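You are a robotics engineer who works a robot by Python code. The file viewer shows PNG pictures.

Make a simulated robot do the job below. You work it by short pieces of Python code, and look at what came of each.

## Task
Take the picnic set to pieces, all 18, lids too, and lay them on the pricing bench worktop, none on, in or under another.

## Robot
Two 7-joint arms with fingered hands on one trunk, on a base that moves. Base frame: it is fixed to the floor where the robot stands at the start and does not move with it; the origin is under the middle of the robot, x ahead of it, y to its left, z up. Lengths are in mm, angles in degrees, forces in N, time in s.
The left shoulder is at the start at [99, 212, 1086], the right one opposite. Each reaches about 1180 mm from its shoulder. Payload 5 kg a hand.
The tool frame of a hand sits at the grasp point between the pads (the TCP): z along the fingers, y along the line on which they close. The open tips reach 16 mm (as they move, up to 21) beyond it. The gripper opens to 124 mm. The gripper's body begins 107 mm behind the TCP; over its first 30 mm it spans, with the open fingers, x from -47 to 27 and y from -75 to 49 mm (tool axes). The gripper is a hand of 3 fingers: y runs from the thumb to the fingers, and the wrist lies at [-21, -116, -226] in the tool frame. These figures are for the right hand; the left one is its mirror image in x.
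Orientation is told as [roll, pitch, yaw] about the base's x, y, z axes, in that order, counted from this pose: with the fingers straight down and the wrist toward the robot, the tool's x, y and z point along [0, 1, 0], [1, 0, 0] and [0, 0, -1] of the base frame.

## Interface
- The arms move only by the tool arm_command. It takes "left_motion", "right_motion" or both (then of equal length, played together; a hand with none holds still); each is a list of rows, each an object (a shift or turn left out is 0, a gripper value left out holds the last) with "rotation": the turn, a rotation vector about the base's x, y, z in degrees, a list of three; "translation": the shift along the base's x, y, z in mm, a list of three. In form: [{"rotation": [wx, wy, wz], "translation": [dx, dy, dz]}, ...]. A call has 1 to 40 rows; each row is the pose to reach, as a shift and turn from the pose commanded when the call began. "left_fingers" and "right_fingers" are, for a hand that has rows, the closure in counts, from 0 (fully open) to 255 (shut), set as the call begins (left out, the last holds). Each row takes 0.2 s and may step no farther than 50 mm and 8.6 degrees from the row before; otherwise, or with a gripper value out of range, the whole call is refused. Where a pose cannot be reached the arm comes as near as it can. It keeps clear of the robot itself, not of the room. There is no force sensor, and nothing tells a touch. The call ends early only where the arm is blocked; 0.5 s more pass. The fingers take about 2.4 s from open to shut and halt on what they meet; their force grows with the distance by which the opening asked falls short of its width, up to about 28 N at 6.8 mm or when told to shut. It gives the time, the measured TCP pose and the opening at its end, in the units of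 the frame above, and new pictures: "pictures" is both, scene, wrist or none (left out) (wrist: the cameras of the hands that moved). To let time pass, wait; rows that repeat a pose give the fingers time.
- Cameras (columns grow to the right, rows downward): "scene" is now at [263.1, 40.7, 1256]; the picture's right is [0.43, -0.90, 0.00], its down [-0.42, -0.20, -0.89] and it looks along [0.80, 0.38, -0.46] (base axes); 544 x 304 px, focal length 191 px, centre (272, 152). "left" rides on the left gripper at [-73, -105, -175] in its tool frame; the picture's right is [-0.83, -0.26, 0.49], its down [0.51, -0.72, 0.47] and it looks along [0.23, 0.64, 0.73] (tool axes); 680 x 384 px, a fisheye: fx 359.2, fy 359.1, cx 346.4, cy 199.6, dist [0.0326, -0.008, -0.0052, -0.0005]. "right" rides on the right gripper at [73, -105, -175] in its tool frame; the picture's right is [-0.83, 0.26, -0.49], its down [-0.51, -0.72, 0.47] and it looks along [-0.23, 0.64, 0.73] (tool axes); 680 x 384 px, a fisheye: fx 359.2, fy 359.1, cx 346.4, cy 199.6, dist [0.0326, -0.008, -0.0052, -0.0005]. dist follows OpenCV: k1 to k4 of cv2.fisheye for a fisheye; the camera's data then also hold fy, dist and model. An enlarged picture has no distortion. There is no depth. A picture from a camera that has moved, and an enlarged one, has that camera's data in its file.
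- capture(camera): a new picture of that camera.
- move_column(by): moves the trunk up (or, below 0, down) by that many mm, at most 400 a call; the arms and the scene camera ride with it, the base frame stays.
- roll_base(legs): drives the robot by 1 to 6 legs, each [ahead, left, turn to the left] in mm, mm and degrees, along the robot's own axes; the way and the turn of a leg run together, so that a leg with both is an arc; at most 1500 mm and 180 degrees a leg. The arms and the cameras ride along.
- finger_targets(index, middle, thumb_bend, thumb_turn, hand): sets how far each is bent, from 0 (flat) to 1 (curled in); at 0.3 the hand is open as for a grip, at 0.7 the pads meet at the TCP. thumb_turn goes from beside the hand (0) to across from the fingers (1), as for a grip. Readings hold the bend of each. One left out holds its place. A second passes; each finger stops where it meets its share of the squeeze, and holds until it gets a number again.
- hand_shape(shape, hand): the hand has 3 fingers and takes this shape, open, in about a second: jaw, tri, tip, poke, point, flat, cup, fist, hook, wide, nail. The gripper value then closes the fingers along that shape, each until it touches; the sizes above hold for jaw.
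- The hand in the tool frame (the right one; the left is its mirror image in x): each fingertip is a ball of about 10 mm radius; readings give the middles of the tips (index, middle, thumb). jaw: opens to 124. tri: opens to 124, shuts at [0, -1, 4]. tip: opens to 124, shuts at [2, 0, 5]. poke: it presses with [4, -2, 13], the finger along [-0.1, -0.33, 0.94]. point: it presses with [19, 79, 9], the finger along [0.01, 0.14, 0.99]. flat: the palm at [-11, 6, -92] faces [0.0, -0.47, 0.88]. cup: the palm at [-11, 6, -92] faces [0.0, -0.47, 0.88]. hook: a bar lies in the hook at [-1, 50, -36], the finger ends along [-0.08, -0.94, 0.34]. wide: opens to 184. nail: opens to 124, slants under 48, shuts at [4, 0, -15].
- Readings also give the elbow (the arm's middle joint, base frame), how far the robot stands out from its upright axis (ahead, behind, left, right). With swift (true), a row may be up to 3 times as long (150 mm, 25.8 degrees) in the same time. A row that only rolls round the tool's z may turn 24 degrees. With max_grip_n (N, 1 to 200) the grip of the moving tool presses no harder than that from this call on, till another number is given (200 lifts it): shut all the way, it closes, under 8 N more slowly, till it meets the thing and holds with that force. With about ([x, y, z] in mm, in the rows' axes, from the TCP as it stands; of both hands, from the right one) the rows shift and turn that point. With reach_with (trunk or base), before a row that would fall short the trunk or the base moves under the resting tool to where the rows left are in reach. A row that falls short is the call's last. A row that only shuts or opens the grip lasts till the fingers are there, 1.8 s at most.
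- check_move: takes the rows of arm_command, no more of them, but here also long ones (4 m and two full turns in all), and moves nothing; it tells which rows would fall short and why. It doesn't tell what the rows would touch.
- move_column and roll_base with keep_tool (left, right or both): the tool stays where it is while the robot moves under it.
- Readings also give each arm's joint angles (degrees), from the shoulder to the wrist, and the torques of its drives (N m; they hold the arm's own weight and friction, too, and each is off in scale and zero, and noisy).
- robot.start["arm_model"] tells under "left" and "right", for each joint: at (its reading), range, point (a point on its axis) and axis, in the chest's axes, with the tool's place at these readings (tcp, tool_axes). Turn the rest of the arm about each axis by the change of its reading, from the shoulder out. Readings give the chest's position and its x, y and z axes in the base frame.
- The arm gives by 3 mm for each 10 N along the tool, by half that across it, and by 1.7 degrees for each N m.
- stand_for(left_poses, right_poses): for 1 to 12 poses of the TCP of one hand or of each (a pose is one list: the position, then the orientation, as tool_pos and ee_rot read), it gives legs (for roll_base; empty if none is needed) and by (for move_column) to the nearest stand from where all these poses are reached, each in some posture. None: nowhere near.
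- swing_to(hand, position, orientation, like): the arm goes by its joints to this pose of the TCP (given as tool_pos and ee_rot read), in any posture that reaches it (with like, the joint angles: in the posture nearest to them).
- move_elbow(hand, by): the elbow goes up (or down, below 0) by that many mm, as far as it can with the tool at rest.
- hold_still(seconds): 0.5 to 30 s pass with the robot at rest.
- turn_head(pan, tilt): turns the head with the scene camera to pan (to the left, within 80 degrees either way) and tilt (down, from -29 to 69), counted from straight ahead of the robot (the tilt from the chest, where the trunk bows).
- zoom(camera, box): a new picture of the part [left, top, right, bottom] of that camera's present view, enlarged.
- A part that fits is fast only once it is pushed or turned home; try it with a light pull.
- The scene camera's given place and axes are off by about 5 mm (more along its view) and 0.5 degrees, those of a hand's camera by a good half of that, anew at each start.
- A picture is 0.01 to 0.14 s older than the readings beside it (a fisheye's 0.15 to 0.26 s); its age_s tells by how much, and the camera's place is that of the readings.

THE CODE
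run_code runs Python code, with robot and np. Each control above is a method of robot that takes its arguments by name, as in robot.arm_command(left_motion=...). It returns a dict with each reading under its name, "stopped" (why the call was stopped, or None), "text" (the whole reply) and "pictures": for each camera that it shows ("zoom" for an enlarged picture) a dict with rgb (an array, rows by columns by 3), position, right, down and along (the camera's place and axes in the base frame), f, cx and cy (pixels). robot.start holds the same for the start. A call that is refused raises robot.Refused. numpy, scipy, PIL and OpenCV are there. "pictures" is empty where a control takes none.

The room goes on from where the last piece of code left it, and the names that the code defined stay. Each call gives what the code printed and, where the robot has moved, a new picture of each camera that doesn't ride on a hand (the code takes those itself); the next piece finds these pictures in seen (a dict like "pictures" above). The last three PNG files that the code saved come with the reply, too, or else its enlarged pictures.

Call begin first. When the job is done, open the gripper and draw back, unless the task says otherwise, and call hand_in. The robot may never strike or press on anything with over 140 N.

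Request:
begin()

```text
The code runs in /workdir/runs/start0.
t: 0.0
left_tool_pos: [693.2, 333.4, 1148.9]
left_ee_rot: [0.0, 0.0, 0.0]
left_width: 123.7
left_shape: jaw
left_bend: [0.3, 0.3, 0.3, 0.97]
left_fingertips: [[-9.1, 70.7, 4.3], [15.6, 71.4, 4.4], [-0.3, -72.5, 2.5]]
left_joint angles: [109.7, 51.1, -26.3, 111.9, 65.7, -115.2, 37.3]
left_joint torques: [30.41, 7.94, 11.87, -1.91, -0.82, 0.86, -0.17]
left_elbow: [407.9, 573.9, 1026.3]
right_tool_pos: [602.8, -276.3, 1215.1]
right_ee_rot: [0.0, 0.0, 0.0]
right_width: 123.7
right_shape: jaw
right_bend: [0.3, 0.3, 0.3, 0.97]
right_fingertips: [[9.0, 71.1, 4.2], [-15.5, 71.5, 5.3], [-0.5, -72.3, 2.2]]
right_joint angles: [31.7, 126.7, 35.5, 118.6, 109.1, -67.6, 48.1]
right_joint torques: [23.29, 27.43, 9.39, -9.36, -1.23, 1.08, 0.46]
right_elbow: [150.8, -583.9, 1391.7]
trunk travel left (down, up): [-275.0, 288.0]
robot x, y, heading: [-1.0, -1.1, 0.2]
stands out: [788.0, 297.0, 672.0, 679.0]
chest position: [82.3, 0.8, 1097.8]
chest axes: [[0.8074, 0.0, -0.59], [0.0, 1.0, 0.0], [0.59, 0.0, 0.8074]]
head pan, tilt: [25.5, 27.7]
at 0 s; pictures: scene
```

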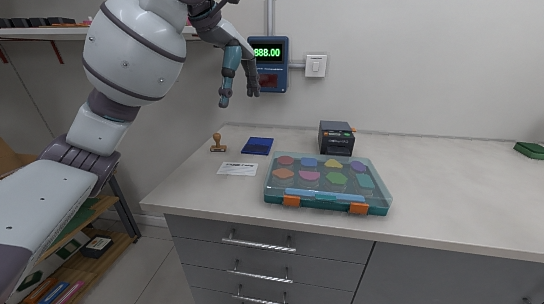

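```python
import json
from PIL import Image
print({k:v for k,v in robot.start.items() if k not in ('pictures','text')})
r=robot.zoom(camera='scene', box=[240,130,420,230])
print(r['text'])
z=r['pictures']['zoom']; print({k:(v if k!='rgb' else v.shape) for k,v in z.items()})
```

```text
{'stopped': None, 't': 0.0, 'left_tool_pos': [693.2, 333.4, 1148.9], 'left_ee_rot': [0.0, 0.0, 0.0], 'left_width': 123.7, 'left_shape': 'jaw', 'left_bend': [0.3, 0.3, 0.3, 0.97], 'left_fingertips': [[-9.1, 70.7, 4.3], [15.6, 71.4, 4.4], [-0.3, -72.5, 2.5]], 'left_joint angles': [109.7, 51.1, -26.3, 111.9, 65.7, -115.2, 37.3], 'left_joint torques': [30.41, 7.94, 11.87, -1.91, -0.82, 0.86, -0.17], 'left_elbow': [407.9, 573.9, 1026.3], 'right_tool_pos': [602.8, -276.3, 1215.1], 'right_ee_rot': [0.0, 0.0, 0.0], 'right_width': 123.7, 'right_shape': 'jaw', 'right_bend': [0.3, 0.3, 0.3, 0.97], 'right_fingertips': [[9.0, 71.1, 4.2], [-15.5, 71.5, 5.3], [-0.5, -72.3, 2.2]], 'right_joint angles': [31.7, 126.7, 35.5, 118.6, 109.1, -67.6, 48.1], 'right_joint torques': [23.29, 27.43, 9.39, -9.36, -1.23, 1.08, 0.46], 'right_elbow': [150.8, -583.9, 1391.7], 'trunk travel left (down, up)': [-275.0, 288.0], 'robot x, y, heading': [-1.0, -1.1, 0.2], 'stands out': [788.0, 297.0, 672.0, 679.0], 'chest position': [82.3, 0.8, 1097.8], 'chest axes': [[0.8074, 0.0, -0.59], [0.0, 1.0, 0.0], [0.59, 0.0, 0.8074]], 'head pan, tilt': [25.5, 27.7], 'arm_model': {'left': {'at': [109.67, 51.14, -26.32, 111.87, 65.68, -115.17, 37.28], 'range': [[-66.0, 170.0], [-23.0, 147.0], [-147.0, 147.0], [2.0, 144.0], [-164.0, 164.0], [-115.0, 115.0], [-172.0, 172.0]], 'point': [[20.0, 127.9, 0.0], [20.0, 211.7, 0.0], [104.8, 323.5, 30.3], [303.5, 574.3, 135.5], [295.4, 519.0, 270.2], [235.9, 354.4, 514.2], [288.5, 354.4, 498.2]], 'axis':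 [[0.0, -1.0, 0.0], [-0.3366, 0.0, 0.9416], [-0.5908, -0.7787, -0.2112], [0.8065, -0.5623, -0.1826], [0.1983, 0.5483, -0.8124], [-0.1755, -0.7956, -0.5798], [-0.9571, -0.0001, 0.2898]], 'slides': [False, False, False, False, False, False, False], 'tcp': [462.4, 333.0, 400.4], 'tool_axes': [[0.0, 1.0, 0.0001], [0.8074, 0.0, 0.59], [0.59, 0.0001, -0.8074]]}, 'right': {'at': [31.74, 126.71, 35.5, 118.57, 109.12, -67.59, 48.09], 'range': [[-66.0, 170.0], [-23.0, 147.0], [-147.0, 147.0], [2.0, 144.0], [-164.0, 164.0], [-115.0, 115.0], [-172.0, 172.0]], 'point': [[20.0, -128.0, 0.0], [20.0, -211.7, 0.0], [-25.1, -326.8, 73.0], [-114.4, -582.8, 272.8], [-39.8, -504.9, 370.9], [123.3, -298.2, 515.3], [176.0, -298.2, 499.3]], 'axis': [[0.0, -1.0, 0.0], [-0.8504, 0.0, -0.5261], [-0.3145, -0.8017, 0.5083], [-0.8372, 0.4866, 0.2496], [0.5434, 0.6882, 0.4807], [0.2155, -0.6678, 0.7125], [0.9572, 0.0002, -0.2893]], 'slides': [False, False, False, False, False, False, False], 'tcp': [349.9, -276.8, 401.6], 'tool_axes': [[-0.0003, 1.0, -0.0001], [0.8071, 0.0003, 0.5904], [0.5904, 0.0001, -0.8071]]}}}
3.02 times; it has an f, cx and cy of its own
{'position': array([ 263.1,   40.7, 1256. ]), 'right': array([ 0.4305, -0.9026,  0.    ]), 'down': array([-0.4189, -0.1998, -0.8858]), 'along': array([ 0.7995,  0.3813, -0.4641]), 'f': 576.7, 'cx': 96.7, 'cy': 67.4, 'age_s': 0.026, 'rgb': (304, 544, 3)}
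at 0 s; pictures: 002_zoom.png
```

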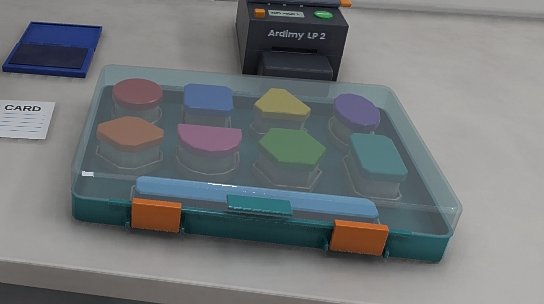

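```python
def save(p,name,scale=1):
    im=Image.fromarray(np.asarray(p['rgb']).astype(np.uint8))
    if scale!=1: im=im.resize((int(im.width*scale),int(im.height*scale)),Image.LANCZOS)
    im.save(name)
r=robot.zoom(camera='scene', box=[255,165,345,222]); save(r['pictures']['zoom'],'a.png',2)
r=robot.zoom(camera='scene', box=[315,165,405,222]); save(r['pictures']['zoom'],'b.png',2)
r=robot.capture(camera='left'); save(r['pictures']['left'],'c.png',1.5)
print(r['text'])
```

```text
taken
at 0 s; pictures: a.png, b.png, c.png
```

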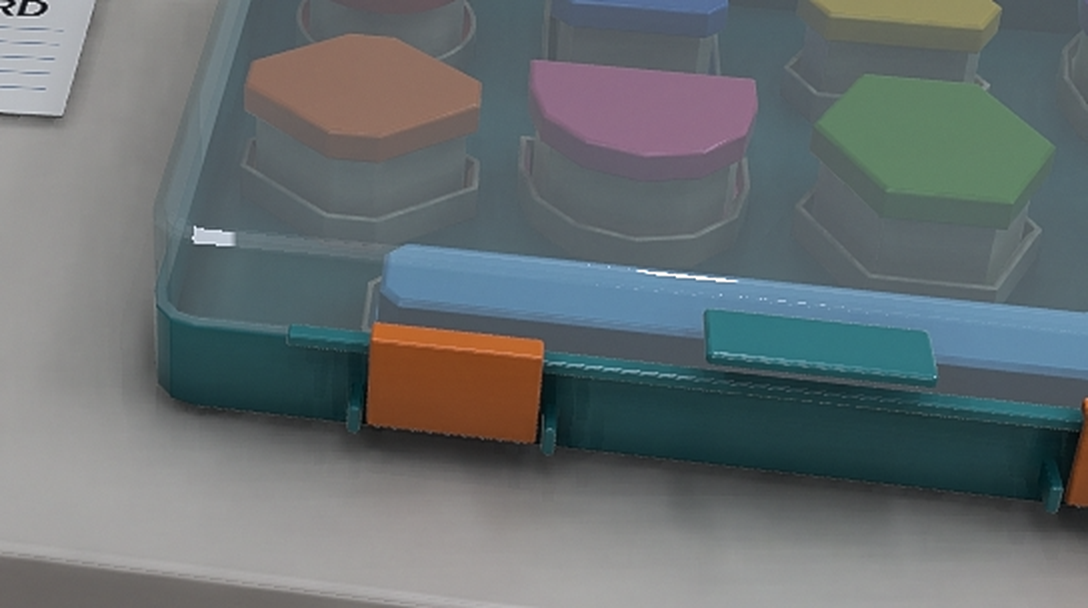

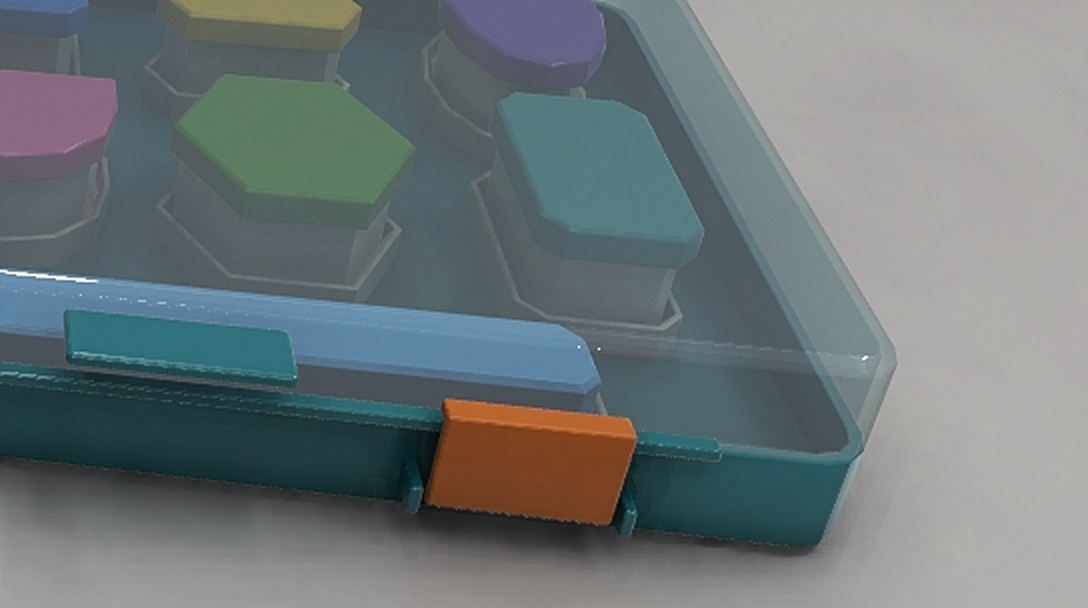

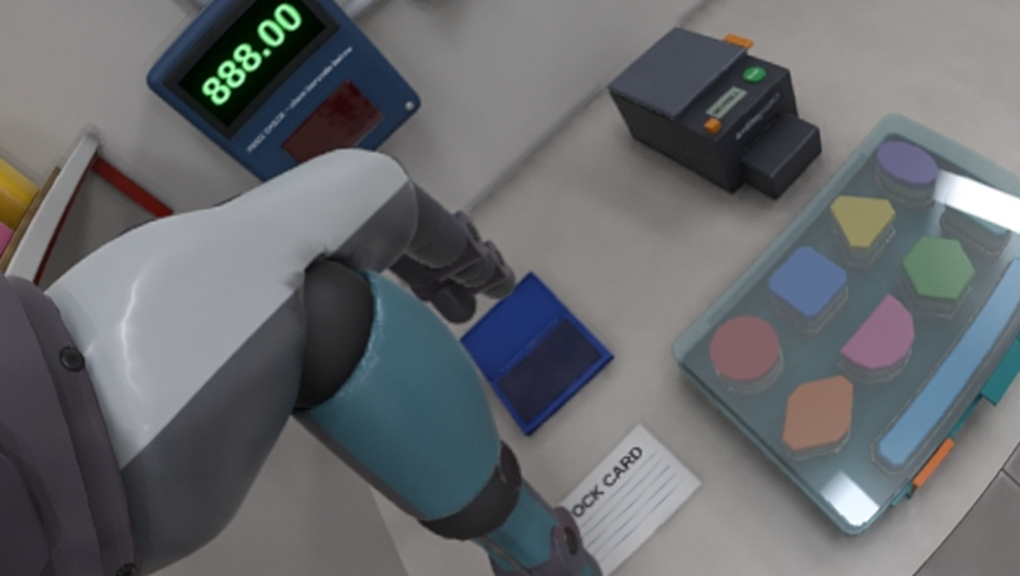

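```python
r=robot.turn_head(pan=0,tilt=35); S0=r['pictures']['scene']; save(S0,'a.png',2)
print(r['text'])
r=robot.turn_head(pan=-35,tilt=30); S1=r['pictures']['scene']; save(S1,'b.png',2)
r=robot.capture(camera='right'); R0=r['pictures']['right']; save(R0,'c.png',1.5)
r=robot.capture(camera='left'); L0=r['pictures']['left']
print({k:v for k,v in R0.items() if k!='rgb'})
```

```text
t: 1.3
left_tool_pos: [693.2, 333.3, 1148.9]
left_ee_rot: [0.0, 0.0, 0.0]
left_width: 123.7
left_shape: jaw
left_bend: [0.3, 0.3, 0.3, 0.97]
left_fingertips: [[-9.1, 70.7, 4.3], [15.6, 71.4, 4.4], [-0.3, -72.5, 2.5]]
left_joint angles: [109.7, 51.1, -26.3, 111.9, 65.7, -115.2, 37.3]
left_joint torques: [30.09, 8.31, 11.86, -2.18, -0.87, 0.95, -0.1]
left_elbow: [407.9, 573.9, 1026.3]
right_tool_pos: [602.8, -276.3, 1215.2]
right_ee_rot: [0.0, 0.0, 0.0]
right_width: 123.7
right_shape: jaw
right_bend: [0.3, 0.3, 0.3, 0.97]
right_fingertips: [[9.0, 71.1, 4.2], [-15.5, 71.5, 5.3], [-0.5, -72.3, 2.2]]
right_joint angles: [31.7, 126.7, 35.5, 118.6, 109.1, -67.6, 48.1]
right_joint torques: [23.14, 27.95, 10.1, -8.78, -1.3, 1.11, 0.41]
right_elbow: [150.8, -583.9, 1391.7]
trunk travel left (down, up): [-275.0, 288.0]
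robot x, y, heading: [-1.0, -1.1, 0.2]
stands out: [788.0, 297.0, 672.0, 679.0]
chest position: [82.3, 0.8, 1097.8]
chest axes: [[0.8074, 0.0, -0.59], [0.0, 1.0, 0.0], [0.59, 0.0, 0.8074]]
head pan, tilt: [0.1, 35.0]
{'position': array([ 497.6, -203.9, 1392.1]), 'right': array([ 0.2612, -0.8304,  0.4921]), 'down': array([-0.7209, -0.5069, -0.4726]), 'along': array([ 0.6419, -0.2314, -0.731 ]), 'f': 359.2, 'cx': 346.4, 'cy': 199.6, 'fy': 359.1, 'dist': array([ 0.0326, -0.008 , -0.0052, -0.0005]), 'model': 'fisheye', 'age_s': 0.201}
at 3 s; pictures: scene, a.png, b.png, c.png
```

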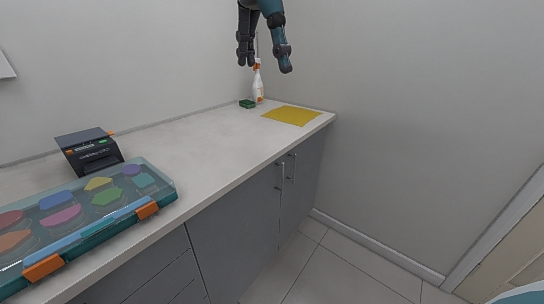

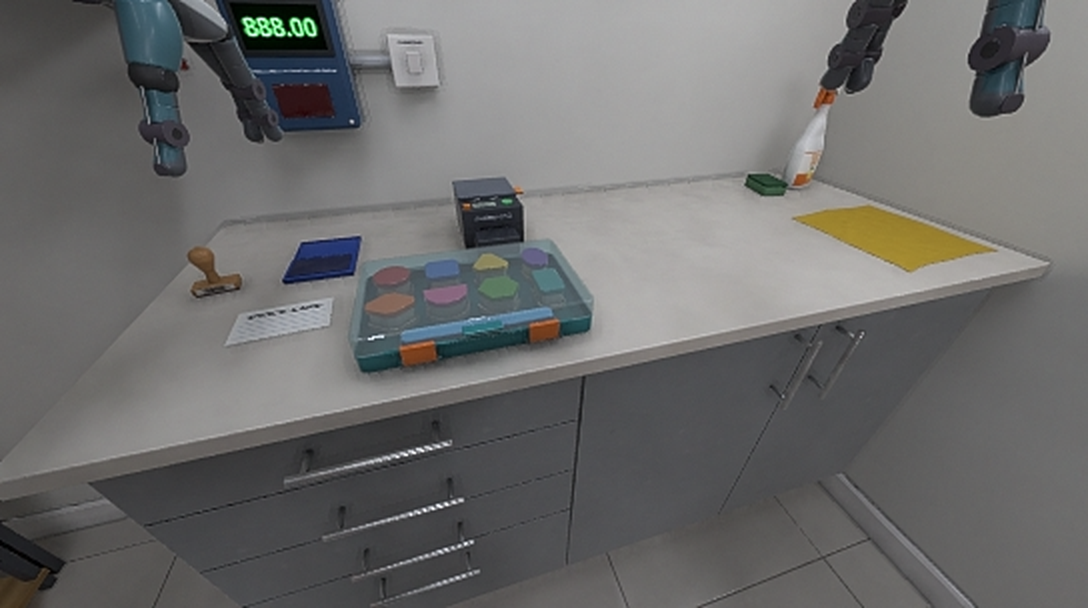

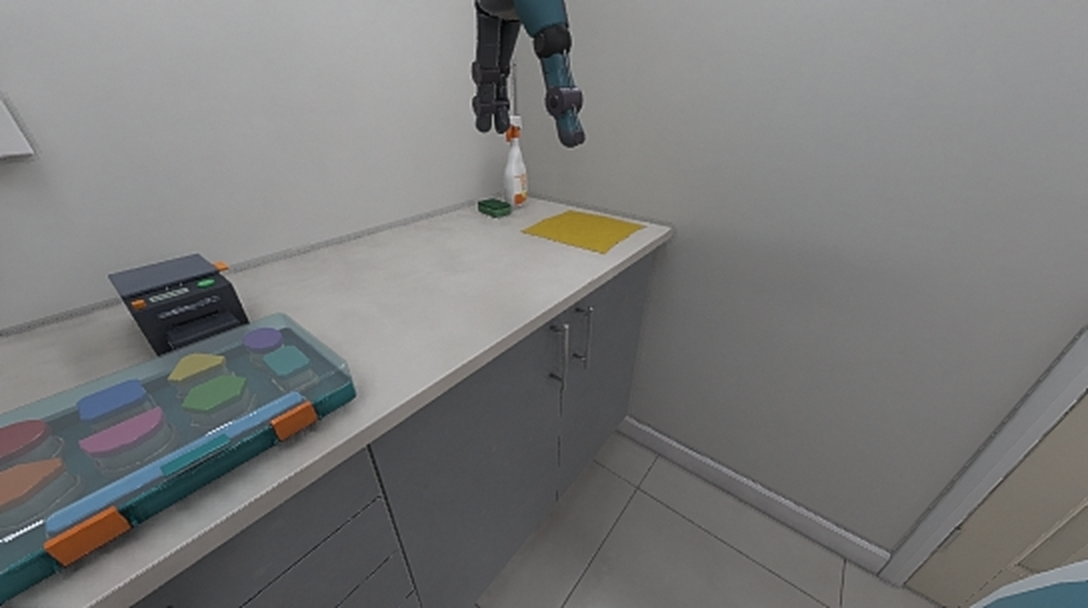

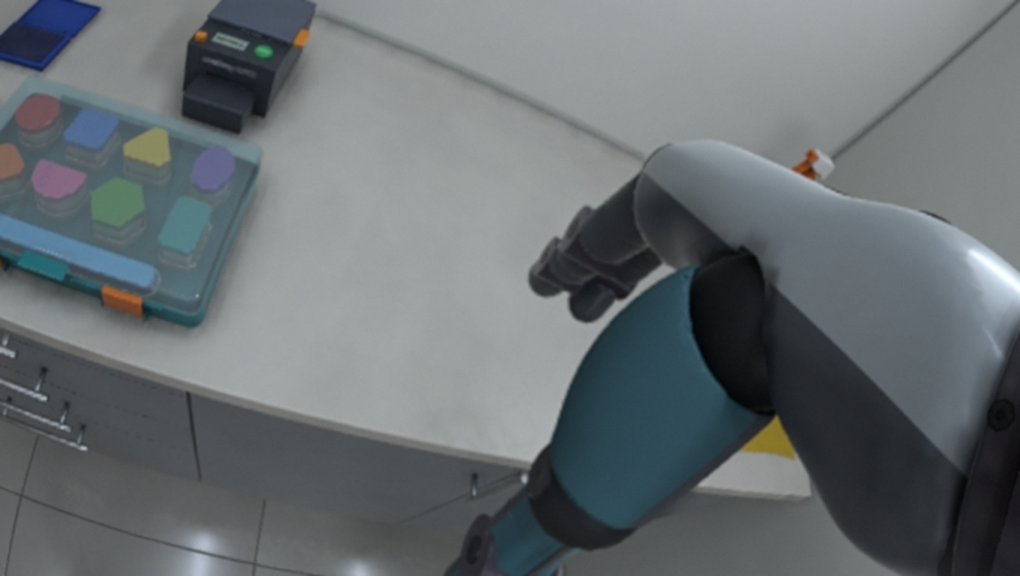

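```python
import cv2
from scipy.spatial.transform import Rotation as Rot
from scipy.optimize import least_squares
np.set_printoptions(precision=1,suppress=True,linewidth=160)
def camR(p):
    M=np.array([p['right'],p['down'],p['along']],float)
    U,_,Vt=np.linalg.svd(M); return U@Vt
def ray(p,u,v):
    fy=p.get('fy',p['f'])
    x=(u-p['cx'])/p['f']; y=(v-p['cy'])/fy
    if p.get('model')=='fisheye':
        k=p['dist']; td=np.hypot(x,y); t=td
        for _ in range(20):
            t=td/(1+k[0]*t**2+k[1]*t**4+k[2]*t**6+k[3]*t**8)
        d=np.array([np.sin(t)*x/max(td,1e-9),np.sin(t)*y/max(td,1e-9),np.cos(t)])
    else:
        d=np.array([x,y,1.0]); d/=np.linalg.norm(d)
    return np.array(p['position'],float), camR(p).T@d
def proj(p,P):
    P=np.asarray(P,float); c=(P-np.array(p['position']))@camR(p).T
    fy=p.get('fy',p['f'])
    if p.get('model')=='fisheye':
        k=p['dist']; r=np.hypot(c[...,0],c[...,1]); t=np.arctan2(r,c[...,2])
        td=t*(1+k[0]*t**2+k[1]*t**4+k[2]*t**6+k[3]*t**8); s=td/np.maximum(r,1e-9)
        s=np.where(t>1.4,1e3,s)
        return np.stack([p['cx']+p['f']*c[...,0]*s,p['cy']+fy*c[...,1]*s],-1)
    zz=np.maximum(c[...,2],1e-3)
    return np.stack([p['cx']+p['f']*c[...,0]/zz,p['cy']+fy*c[...,1]/zz],-1)
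def onz(p,u,v,z):
    o,d=ray(p,u,v); return o+d*(z-o[2])/d[2]
def tri(*obs):
    A=np.zeros((3,3)); b=np.zeros(3); rs=[]
    for p,u,v in obs:
        o,d=ray(p,u,v); M=np.eye(3)-np.outer(d,d); A+=M; b+=M@o; rs.append((o,M))
    X=np.linalg.solve(A,b); return X,[round(float(np.linalg.norm(M@(X-o))),1) for o,M in rs]
ST=robot.start['pictures']['scene']
print('red',tri((S0,391/2,275/2),(R0,39/1.5,113/1.5),(L0,744/1.5,347/1.5)))
print('purple',tri((S0,535/2,256/2),(R0,213/1.5,169/1.5),(L0,906/1.5,163/1.5)))
print('green',tri((S0,498/2,286/2),(R0,118/1.5,202/1.5),(L0,938/1.5,266/1.5)))
print('blue',tri((S0,441/2,268/2),(R0,91/1.5,129/1.5),(L0,808/1.5,281/1.5)))
print('card corner',tri((S0,333/2,298/2),(L0,640/1.5,424/1.5)), tri((S0,332/2,326/2),(L0,700/1.5,482/1.5)))
print('button',tri((R0,263/1.5,51/1.5),(L0,754/1.5,75/1.5)))
print('pad',tri((S0,354/2,274/2),(R0,41/1.5,69/1.5),(L0,612/1.5,357/1.5)))
```

```text
red (array([760.9, 226.4, 949.1]), [4.6, 4.2, 0.8])
purple (array([824.8,  14.6, 946.5]), [3.7, 3.0, 2.2])
green (array([731. ,  64.4, 948.7]), [3.7, 3.5, 0.8])
blue (array([780.5, 156.4, 950. ]), [4.2, 3.8, 1.4])
card corner (array([762.6, 329.3, 910.2]), [1.4, 1.4]) (array([697.3, 304.1, 905.2]), [0.0, 0.0])
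button (array([980.5,  69.1, 979.2]), [2.0, 2.0])
pad (array([836.7, 327.1, 907.4]), [2.3, 2.1, 1.3])
at 3 s; pictures: none, as the robot has not moved
```

```python
from PIL import ImageDraw
def topview(p,z,xr,yr,res=1.0,grid=50,name=None,frame=None):
    # image up = +x, left = +y ; frame: function mapping local->world
    xs=np.arange(xr[1],xr[0],-res); ys=np.arange(yr[1],yr[0],-res)
    X,Y=np.meshgrid(xs,ys,indexing='ij'); P=np.stack([X,Y,np.full_like(X,z)],-1)
    if frame is not None: P=frame(P)
    uv=proj(p,P).astype(np.float32)
    im=cv2.remap(np.asarray(p['rgb']).astype(np.uint8),uv[...,0],uv[...,1],cv2.INTER_CUBIC)
    im=Image.fromarray(im); d=ImageDraw.Draw(im,'RGBA')
    if grid:
        for x in range(int(np.ceil(xr[0]/grid))*grid,int(xr[1])+1,grid):
            v=(xr[1]-x)/res; d.line([(0,v),(im.width,v)],fill=(255,0,0,60)); d.text((2,v),str(x),fill=(255,255,0,255))
        for y in range(int(np.ceil(yr[0]/grid))*grid,int(yr[1])+1,grid):
            u=(yr[1]-y)/res; d.line([(u,0),(u,im.height)],fill=(255,0,0,60)); d.text((u+1,2),str(y),fill=(255,255,0,255))
    if name: im.save(name)
    return im
topview(S0,900,(400,1500),(-1100,700),1.5,100,'a.png')
topview(R0,900,(400,1500),(-1100,700),1.5,100,'b.png')
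topview(L0,900,(400,1500),(-1100,700),1.5,100,'c.png')
```

```text
at 3 s; pictures: a.png, b.png, c.png
```

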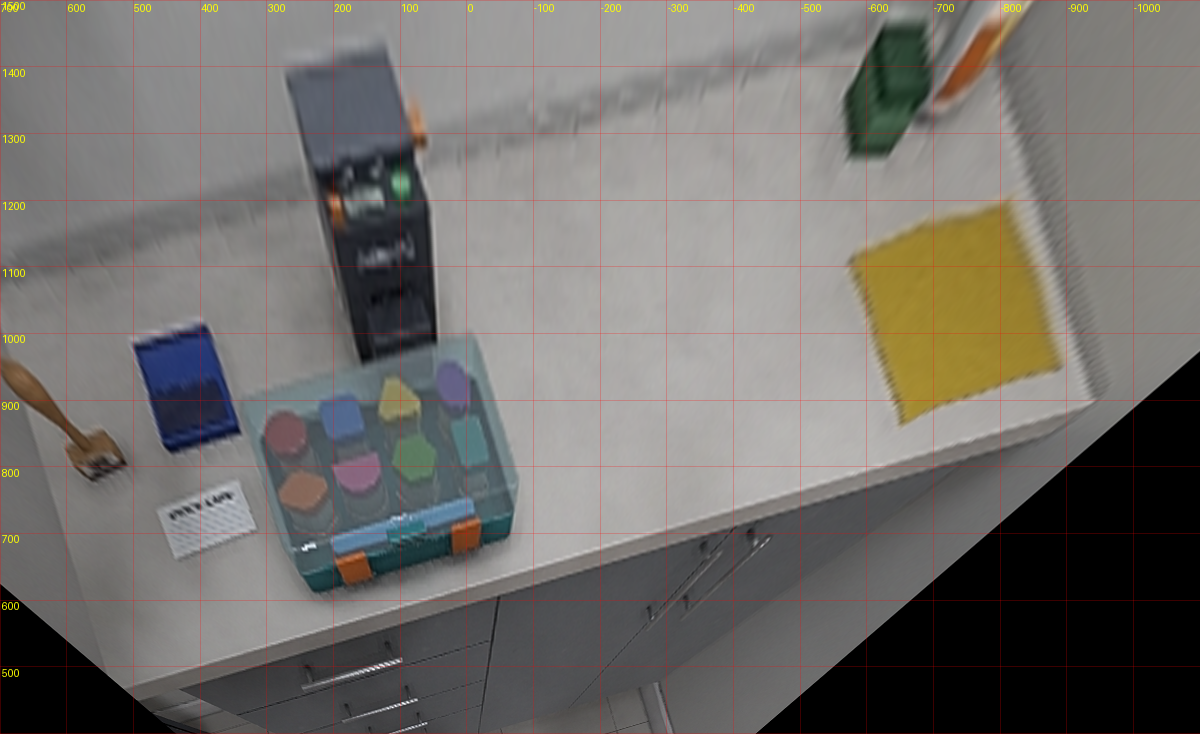

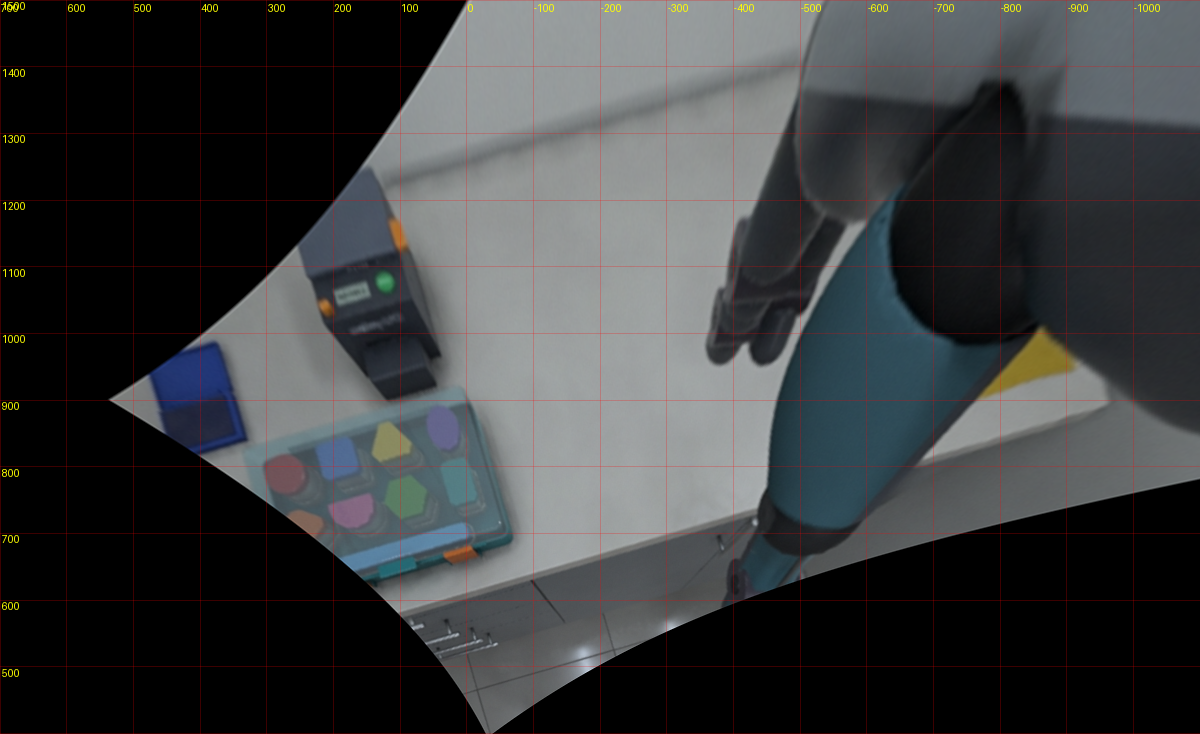

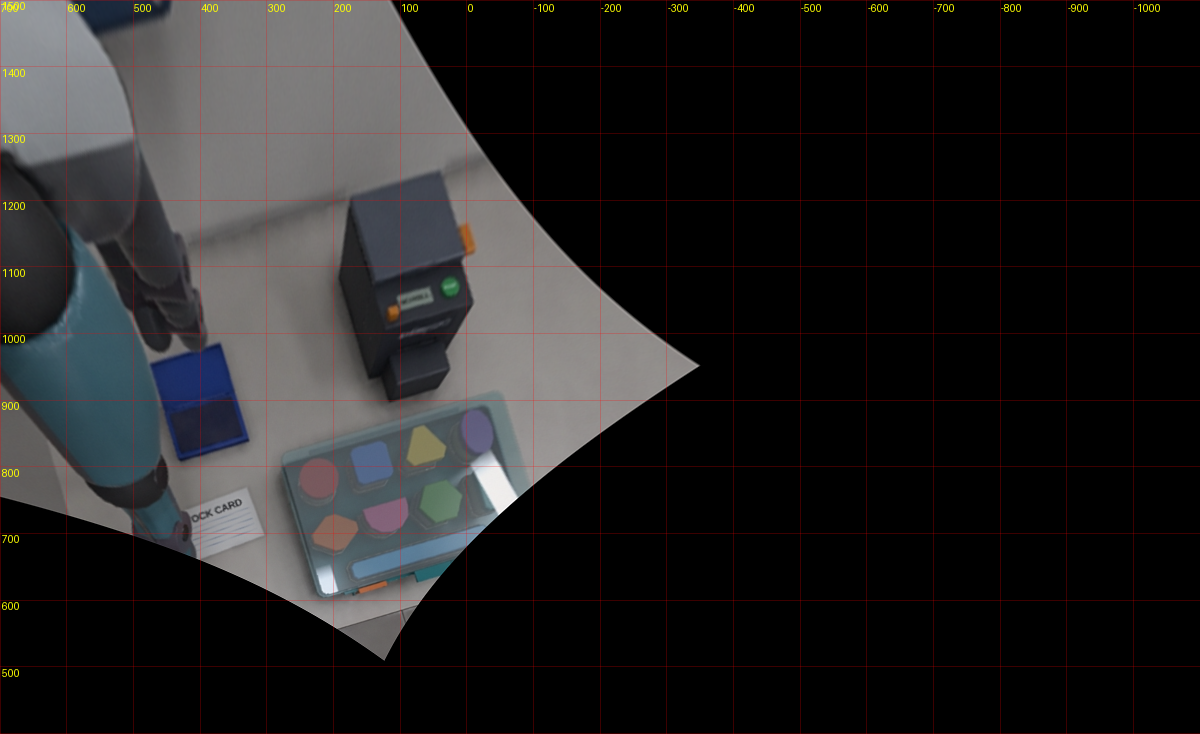

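```python
r=robot.turn_head(pan=-75,tilt=45); save(r['pictures']['scene'],'a.png',1.5)
r=robot.turn_head(pan=75,tilt=35); save(r['pictures']['scene'],'b.png',1.5)
r=robot.turn_head(pan=0,tilt=69); save(r['pictures']['scene'],'c.png',1.5)
print(r['pictures']['scene']['position'],r['pictures']['scene']['along']*100)
```

```text
[ 235.     0.1 1199.1] [ 36.1   0.  -93.2]
at 9 s; pictures: scene, a.png, b.png, c.png
```

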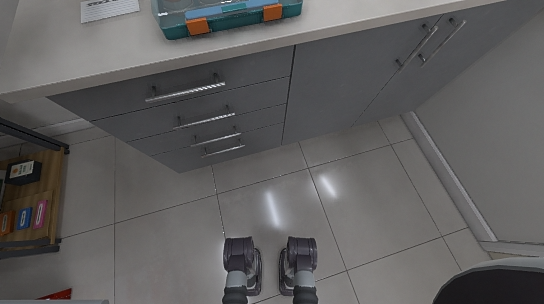

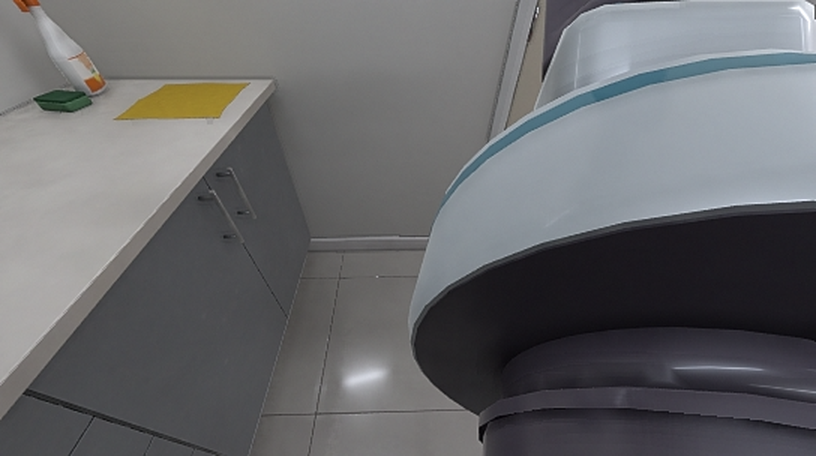

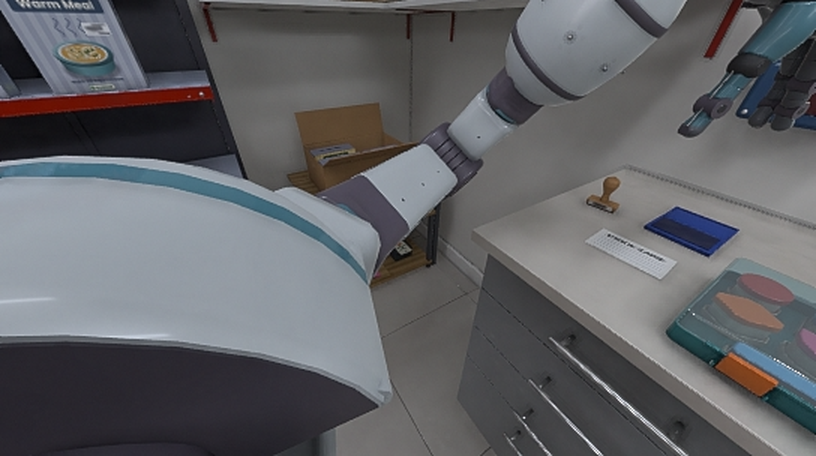

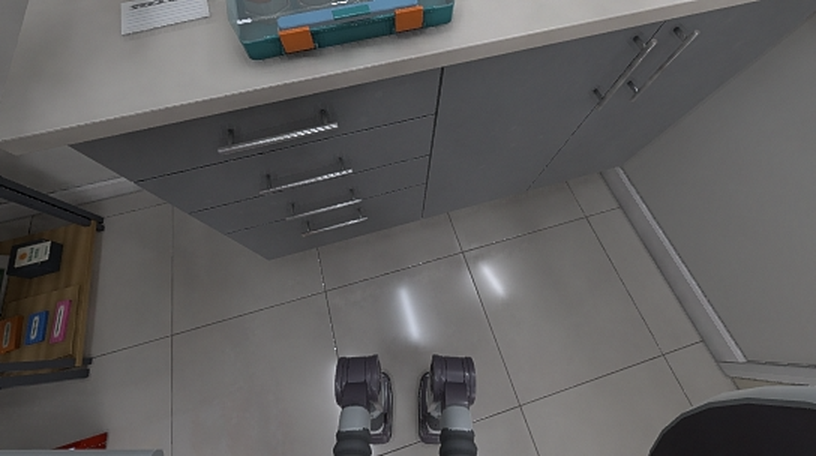

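```python
RZ0=np.array([[0,1,0],[1,0,0],[0,0,-1]],float).T
def Rof(rpy): return Rot.from_euler('xyz',rpy,degrees=True).as_matrix()@RZ0
def rpyof(R): return Rot.from_matrix(R@RZ0.T).as_euler('xyz',degrees=True)
state={}; cmd={}
def upd(r,sync=()):
    for k,v in r.items():
        if k not in('pictures','text'): state[k]=v
    for h in sync:
        cmd[h]=(np.array(state[h+'_tool_pos'],float),Rof(state[h+'_ee_rot']))
    if r.get('stopped'): print('STOPPED:',r['stopped'])
    return r
BOTH=('left','right')
def show(h=None):
    for hh in ([h] if h else BOTH):
        print(hh,state[hh+'_tool_pos'],state[hh+'_ee_rot'],'w',state[hh+'_width'],'q',state[hh+'_joint angles'],'elb',state[hh+'_elbow'])
r=upd(robot.move_column(by=130),BOTH); print(r['text'])
r=upd(robot.roll_base(legs=[[0,-120,0],[0,0,16]]),BOTH); print(r['text'])
r=upd(robot.turn_head(pan=0,tilt=40)); 
```

```text
t: 10.9
left_tool_pos: [693.4, 333.4, 1278.1]
left_ee_rot: [-0.1, 0.2, 0.0]
left_width: 123.7
left_shape: jaw
left_bend: [0.3, 0.3, 0.3, 0.97]
left_fingertips: [[-9.1, 70.7, 4.3], [15.6, 71.4, 4.4], [-0.3, -72.5, 2.5]]
left_joint angles: [104.0, 49.0, -26.9, 108.4, 63.4, -115.2, 35.1]
left_joint torques: [31.73, 7.46, 11.88, -1.64, -0.78, 0.83, -0.16]
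left_elbow: [400.1, 559.9, 1151.5]
right_tool_pos: [604.1, -276.2, 1344.6]
right_ee_rot: [-0.1, 0.2, 0.0]
right_width: 123.4
right_shape: jaw
right_bend: [0.3, 0.3, 0.3, 0.97]
right_fingertips: [[9.0, 71.1, 4.2], [-15.5, 71.5, 5.3], [-0.5, -72.3, 2.2]]
right_joint angles: [24.4, 130.2, 33.2, 115.5, 111.3, -64.6, 45.8]
right_joint torques: [25.49, 26.9, 10.07, -9.3, -1.1, 1.04, 0.27]
right_elbow: [136.0, -562.9, 1530.5]
trunk travel left (down, up): [-405.0, 158.0]
robot x, y, heading: [-1.0, -1.1, 0.2]
stands out: [789.0, 269.0, 659.0, 662.0]
chest position: [61.5, 0.9, 1219.5]
chest axes: [[0.8711, 0.0, -0.4911], [0.0, 1.0, -0.0001], [0.4911, 0.0001, 0.8711]]
head pan, tilt: [0.0, 68.8]
t: 13.8
left_tool_pos: [574.1, 387.4, 1278.2]
left_ee_rot: [0.0, 0.0, 16.0]
left_width: 123.8
left_shape: jaw
left_bend: [0.3, 0.3, 0.3, 0.97]
left_fingertips: [[-9.1, 70.7, 4.3], [15.6, 71.4, 4.4], [-0.3, -72.5, 2.5]]
left_joint angles: [104.0, 49.0, -26.9, 108.5, 63.4, -115.2, 35.2]
left_joint torques: [31.59, 7.65, 11.59, -1.76, -0.99, 0.75, -0.16]
left_elbow: [229.1, 528.6, 1153.7]
right_tool_pos: [657.2, -223.4, 1345.9]
right_ee_rot: [0.0, 0.1, 16.0]
right_width: 123.4
right_shape: jaw
right_bend: [0.3, 0.3, 0.3, 0.97]
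right_fingertips: [[9.0, 71.1, 4.2], [-15.5, 71.5, 5.3], [-0.5, -72.3, 2.2]]
right_joint angles: [24.4, 130.2, 33.2, 115.4, 111.3, -64.6, 45.7]
right_joint torques: [25.13, 27.03, 10.12, -8.64, -1.22, 1.18, 0.43]
right_elbow: [284.4, -626.1, 1530.3]
trunk travel left (down, up): [-405.0, 159.0]
robot x, y, heading: [-1.0, -123.2, 16.0]
stands out: [788.0, 269.0, 658.0, 663.0]
chest position: [58.6, -107.8, 1219.5]
chest axes: [[0.8377, 0.2401, -0.4904], [-0.275, 0.9615, 0.0011], [0.4718, 0.1339, 0.8715]]
head pan, tilt: [0.0, 68.8]
at 15 s; pictures: scene
```

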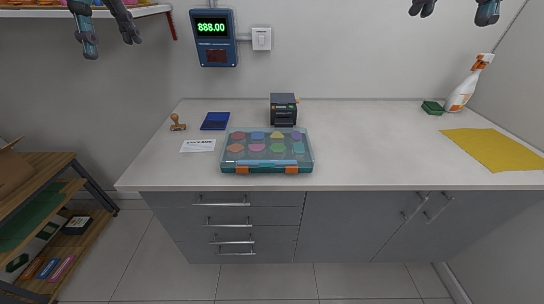

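```python
TH=16.0
RB=Rot.from_euler('z',TH,degrees=True).as_matrix()
def W(P): return np.asarray(P,float)@RB.T
def B(P): return np.asarray(P,float)@RB
def toB(p):
    q=dict(p)
    for k in('position','right','down','along'): q[k]=B(p[k])
    return q
def RofB(rpy): return Rof(rpy)   # orientation matrices in the bench frame
def poseB(h): return B(state[h+'_tool_pos']), RB.T@Rof(state[h+'_ee_rot'])
def cmdB(h): return B(cmd[h][0]), RB.T@cmd[h][1]
def show(h=None):
    for hh in ([h] if h else BOTH):
        p,R=poseB(hh)
        print(hh,'B',p,rpyof(R),'err',p-cmdB(hh)[0],'w',state[hh+'_width'],'q',state[hh+'_joint angles'],'elb',B(state[hh+'_elbow']))
def asR(o): 
    o=np.asarray(o,float); return Rof(o) if o.shape==(3,) else o
def interp(p0,R0,p1,R1,step=40,astep=7.5,n=None):
    rv=Rot.from_matrix(R1@R0.T).as_rotvec()
    if n is None: n=max(1,int(np.ceil(np.linalg.norm(p1-p0)/step-1e-6)),int(np.ceil(np.degrees(np.linalg.norm(rv))/astep-1e-6)))
    return [(p0+(p1-p0)*i/n,Rot.from_rotvec(rv*i/n).as_matrix()@R0) for i in range(1,n+1)]
def path(h,wps,step=40,astep=7.5):
    p,R=cmdB(h); out=[]
    for w in wps:
        p1=p if w[0] is None else np.asarray(w[0],float); R1=R if (len(w)<2 or w[1] is None) else asR(w[1])
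        out+=interp(p,R,p1,R1,w[2] if len(w)>2 else step,astep); p,R=p1,R1
    return out
def rows(h,poses):
    p0,R0=cmd[h]
    return [{'translation':[float(x) for x in W(p)-p0],'rotation':[float(x) for x in np.degrees(Rot.from_matrix(RB@R@R0.T).as_rotvec())]} for p,R in poses]
def play(P,fingers={},verbose=False,**kw):
    # P: dict hand->list of B poses
    n=max(len(v) for v in P.values()); P={h:v+[v[-1]]*(n-len(v)) for h,v in P.items()}
    for i in range(0,n,40):
        a={h+'_motion':rows(h,v[i:i+40]) for h,v in P.items()}
        if i==0:
            for h,f in fingers.items(): a[h+'_fingers']=f
        r=upd(robot.arm_command(**a,**kw))
        if verbose: print(r['text'])
        bad=False
        for h,v in P.items():
            p,R=v[i:i+40][-1]; cmd[h]=(W(p),RB@R)
            pm,Rm=poseB(h); e=np.linalg.norm(pm-p); ea=np.degrees(Rot.from_matrix(Rm@R.T).magnitude())
            if r.get('stopped') or e>12 or ea>6:
                bad=True; print('!! off',h,round(e,1),round(ea,1)); upd(r,[h])
        if bad:
            print([l for l in r['text'].split('\n') if not l.startswith(('left_','right_'))]); return False
    return True
def go(h,*wps,f=None,step=40,astep=7.5,**kw):
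    return play({h:path(h,wps,step,astep)},{} if f is None else {h:f},**kw)
def chk(h,*wps):
    p,R=cmdB(h); ps=[]
    for w in wps:
        p=p if w[0] is None else np.asarray(w[0],float); R=R if (len(w)<2 or w[1] is None) else asR(w[1]); ps.append((p,R))
    r=robot.check_move(**{h+'_motion':rows(h,ps)}); print(r['text']); return r
def cap(c): return toB(robot.capture(camera=c)['pictures'][c])
def zoomat(c,P,half,base=None,aspect=None):
    base=base or cap(c); u,v=proj(base,P); H,Wd=base['rgb'].shape[:2]
    hv=half*H/Wd
    u=min(max(u,half),Wd-half); v=min(max(v,hv),H-hv)
    return toB(robot.zoom(camera=c,box=[float(u-half),float(v-hv),float(u+half),float(v+hv)])['pictures']['zoom'])
S2=cap('scene'); Z=zoomat('scene',[743,-93,930],55,S2); save(Z,'a.png',2)
topview(S2,902,(500,1300),(-1200,500),1.3,100,'b.png')
print(S2['position']); show()
chk('right',([640,-400,1060],[0,0,30]))
```

```text
[ 199.4 -116.9 1368.4]
left B [ 658.1  216.1 1279. ] [0.  0.1 0. ] err [-0.6  1.9  0.8] w 123.8 q [104.0, 49.0, -26.9, 108.5, 63.4, -115.2, 35.2] elb [ 368.2  443.3 1153.8]
right B [ 569.7 -393.8 1345.4] [0.  0.1 0. ] err [-0.4  2.1 -0.5] w 123.4 q [24.4, 130.2, 33.2, 115.4, 111.3, -64.6, 45.8] elb [ 100.8 -680.2 1530.3]
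every row is in reach
right fingertips at the last pose, as now bent (base frame): [[767.0, -150.0, 1056.0], [785.0, -167.0, 1055.0], [674.0, -259.0, 1058.0]]
at 15 s; pictures: scene, a.png, b.png
```

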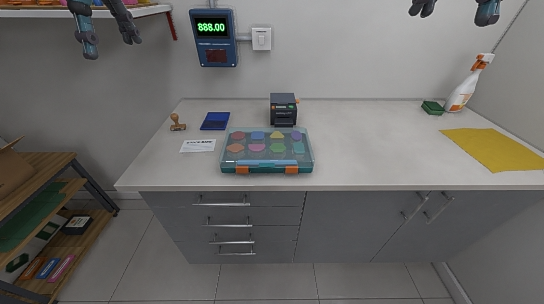

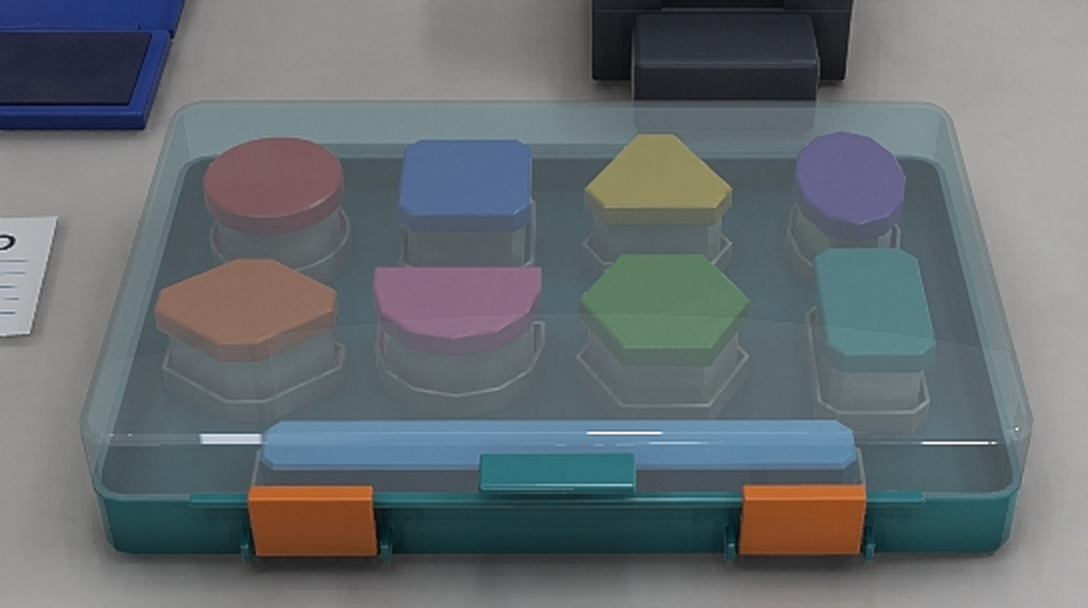

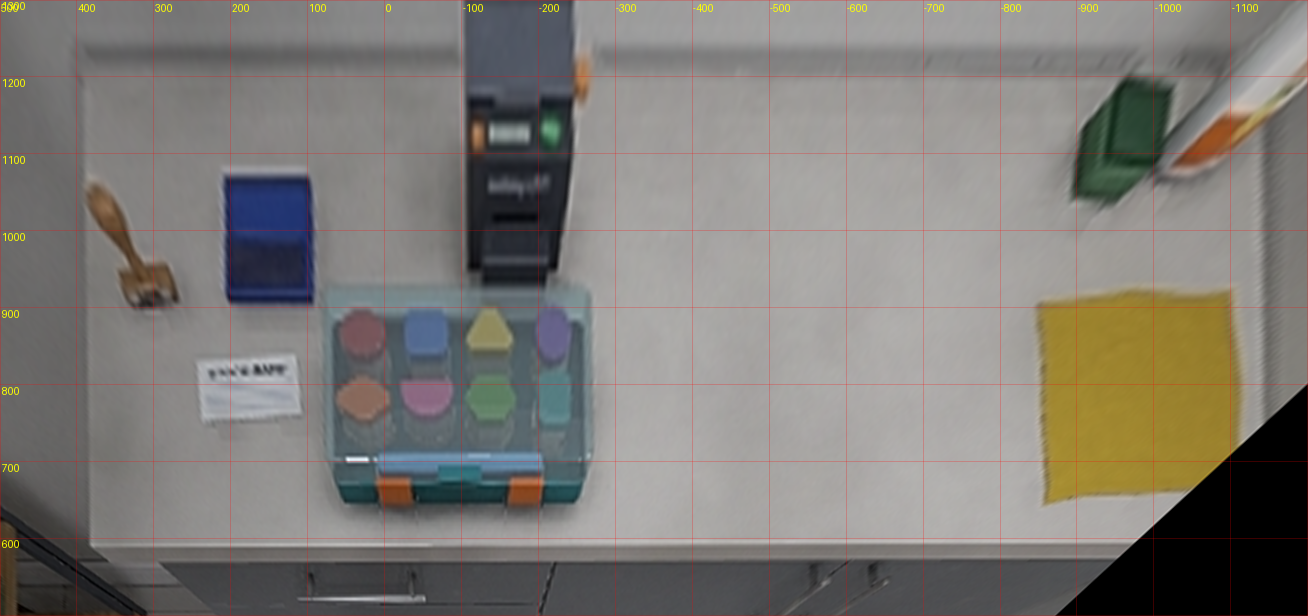

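```python
upd(robot.hold_still(seconds=0.5),BOTH)
chk('right',([660,-400,1150],[0,-20,30]),([740,-370,1010],[0,-40,60]))
```

```text
every row is in reach
right fingertips at the last pose, as now bent (base frame): [[818.0, -95.0, 1053.0], [842.0, -100.0, 1053.0], [799.0, -205.0, 962.0]]
at 16 s; pictures: scene
```

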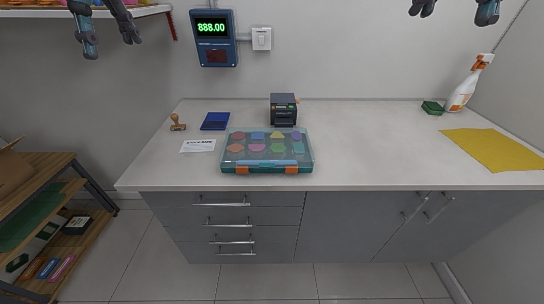

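```python
go('right',([660,-400,1150],[0,-20,30]),([740,-370,1010],[0,-40,60])); show('right')
R1=cap('right'); save(R1,'a.png',1.5)
Z1=zoomat('right',[645,-150,930],57,R1); save(Z1,'b.png',1.7)
Z2=zoomat('right',[850,-250,930],57,R1); save(Z2,'c.png',1.7)
```

```text
right B [ 737.3 -370.8 1013.5] [  0.1 -38.8  59.7] err [-2.7 -0.8  3.5] w 123.5 q [-65.4, 110.5, 84.7, 98.7, 164.6, -30.0, -84.0] elb [ 243.6 -763.7 1190.9]
at 19 s; pictures: scene, a.png, b.png, c.png
```

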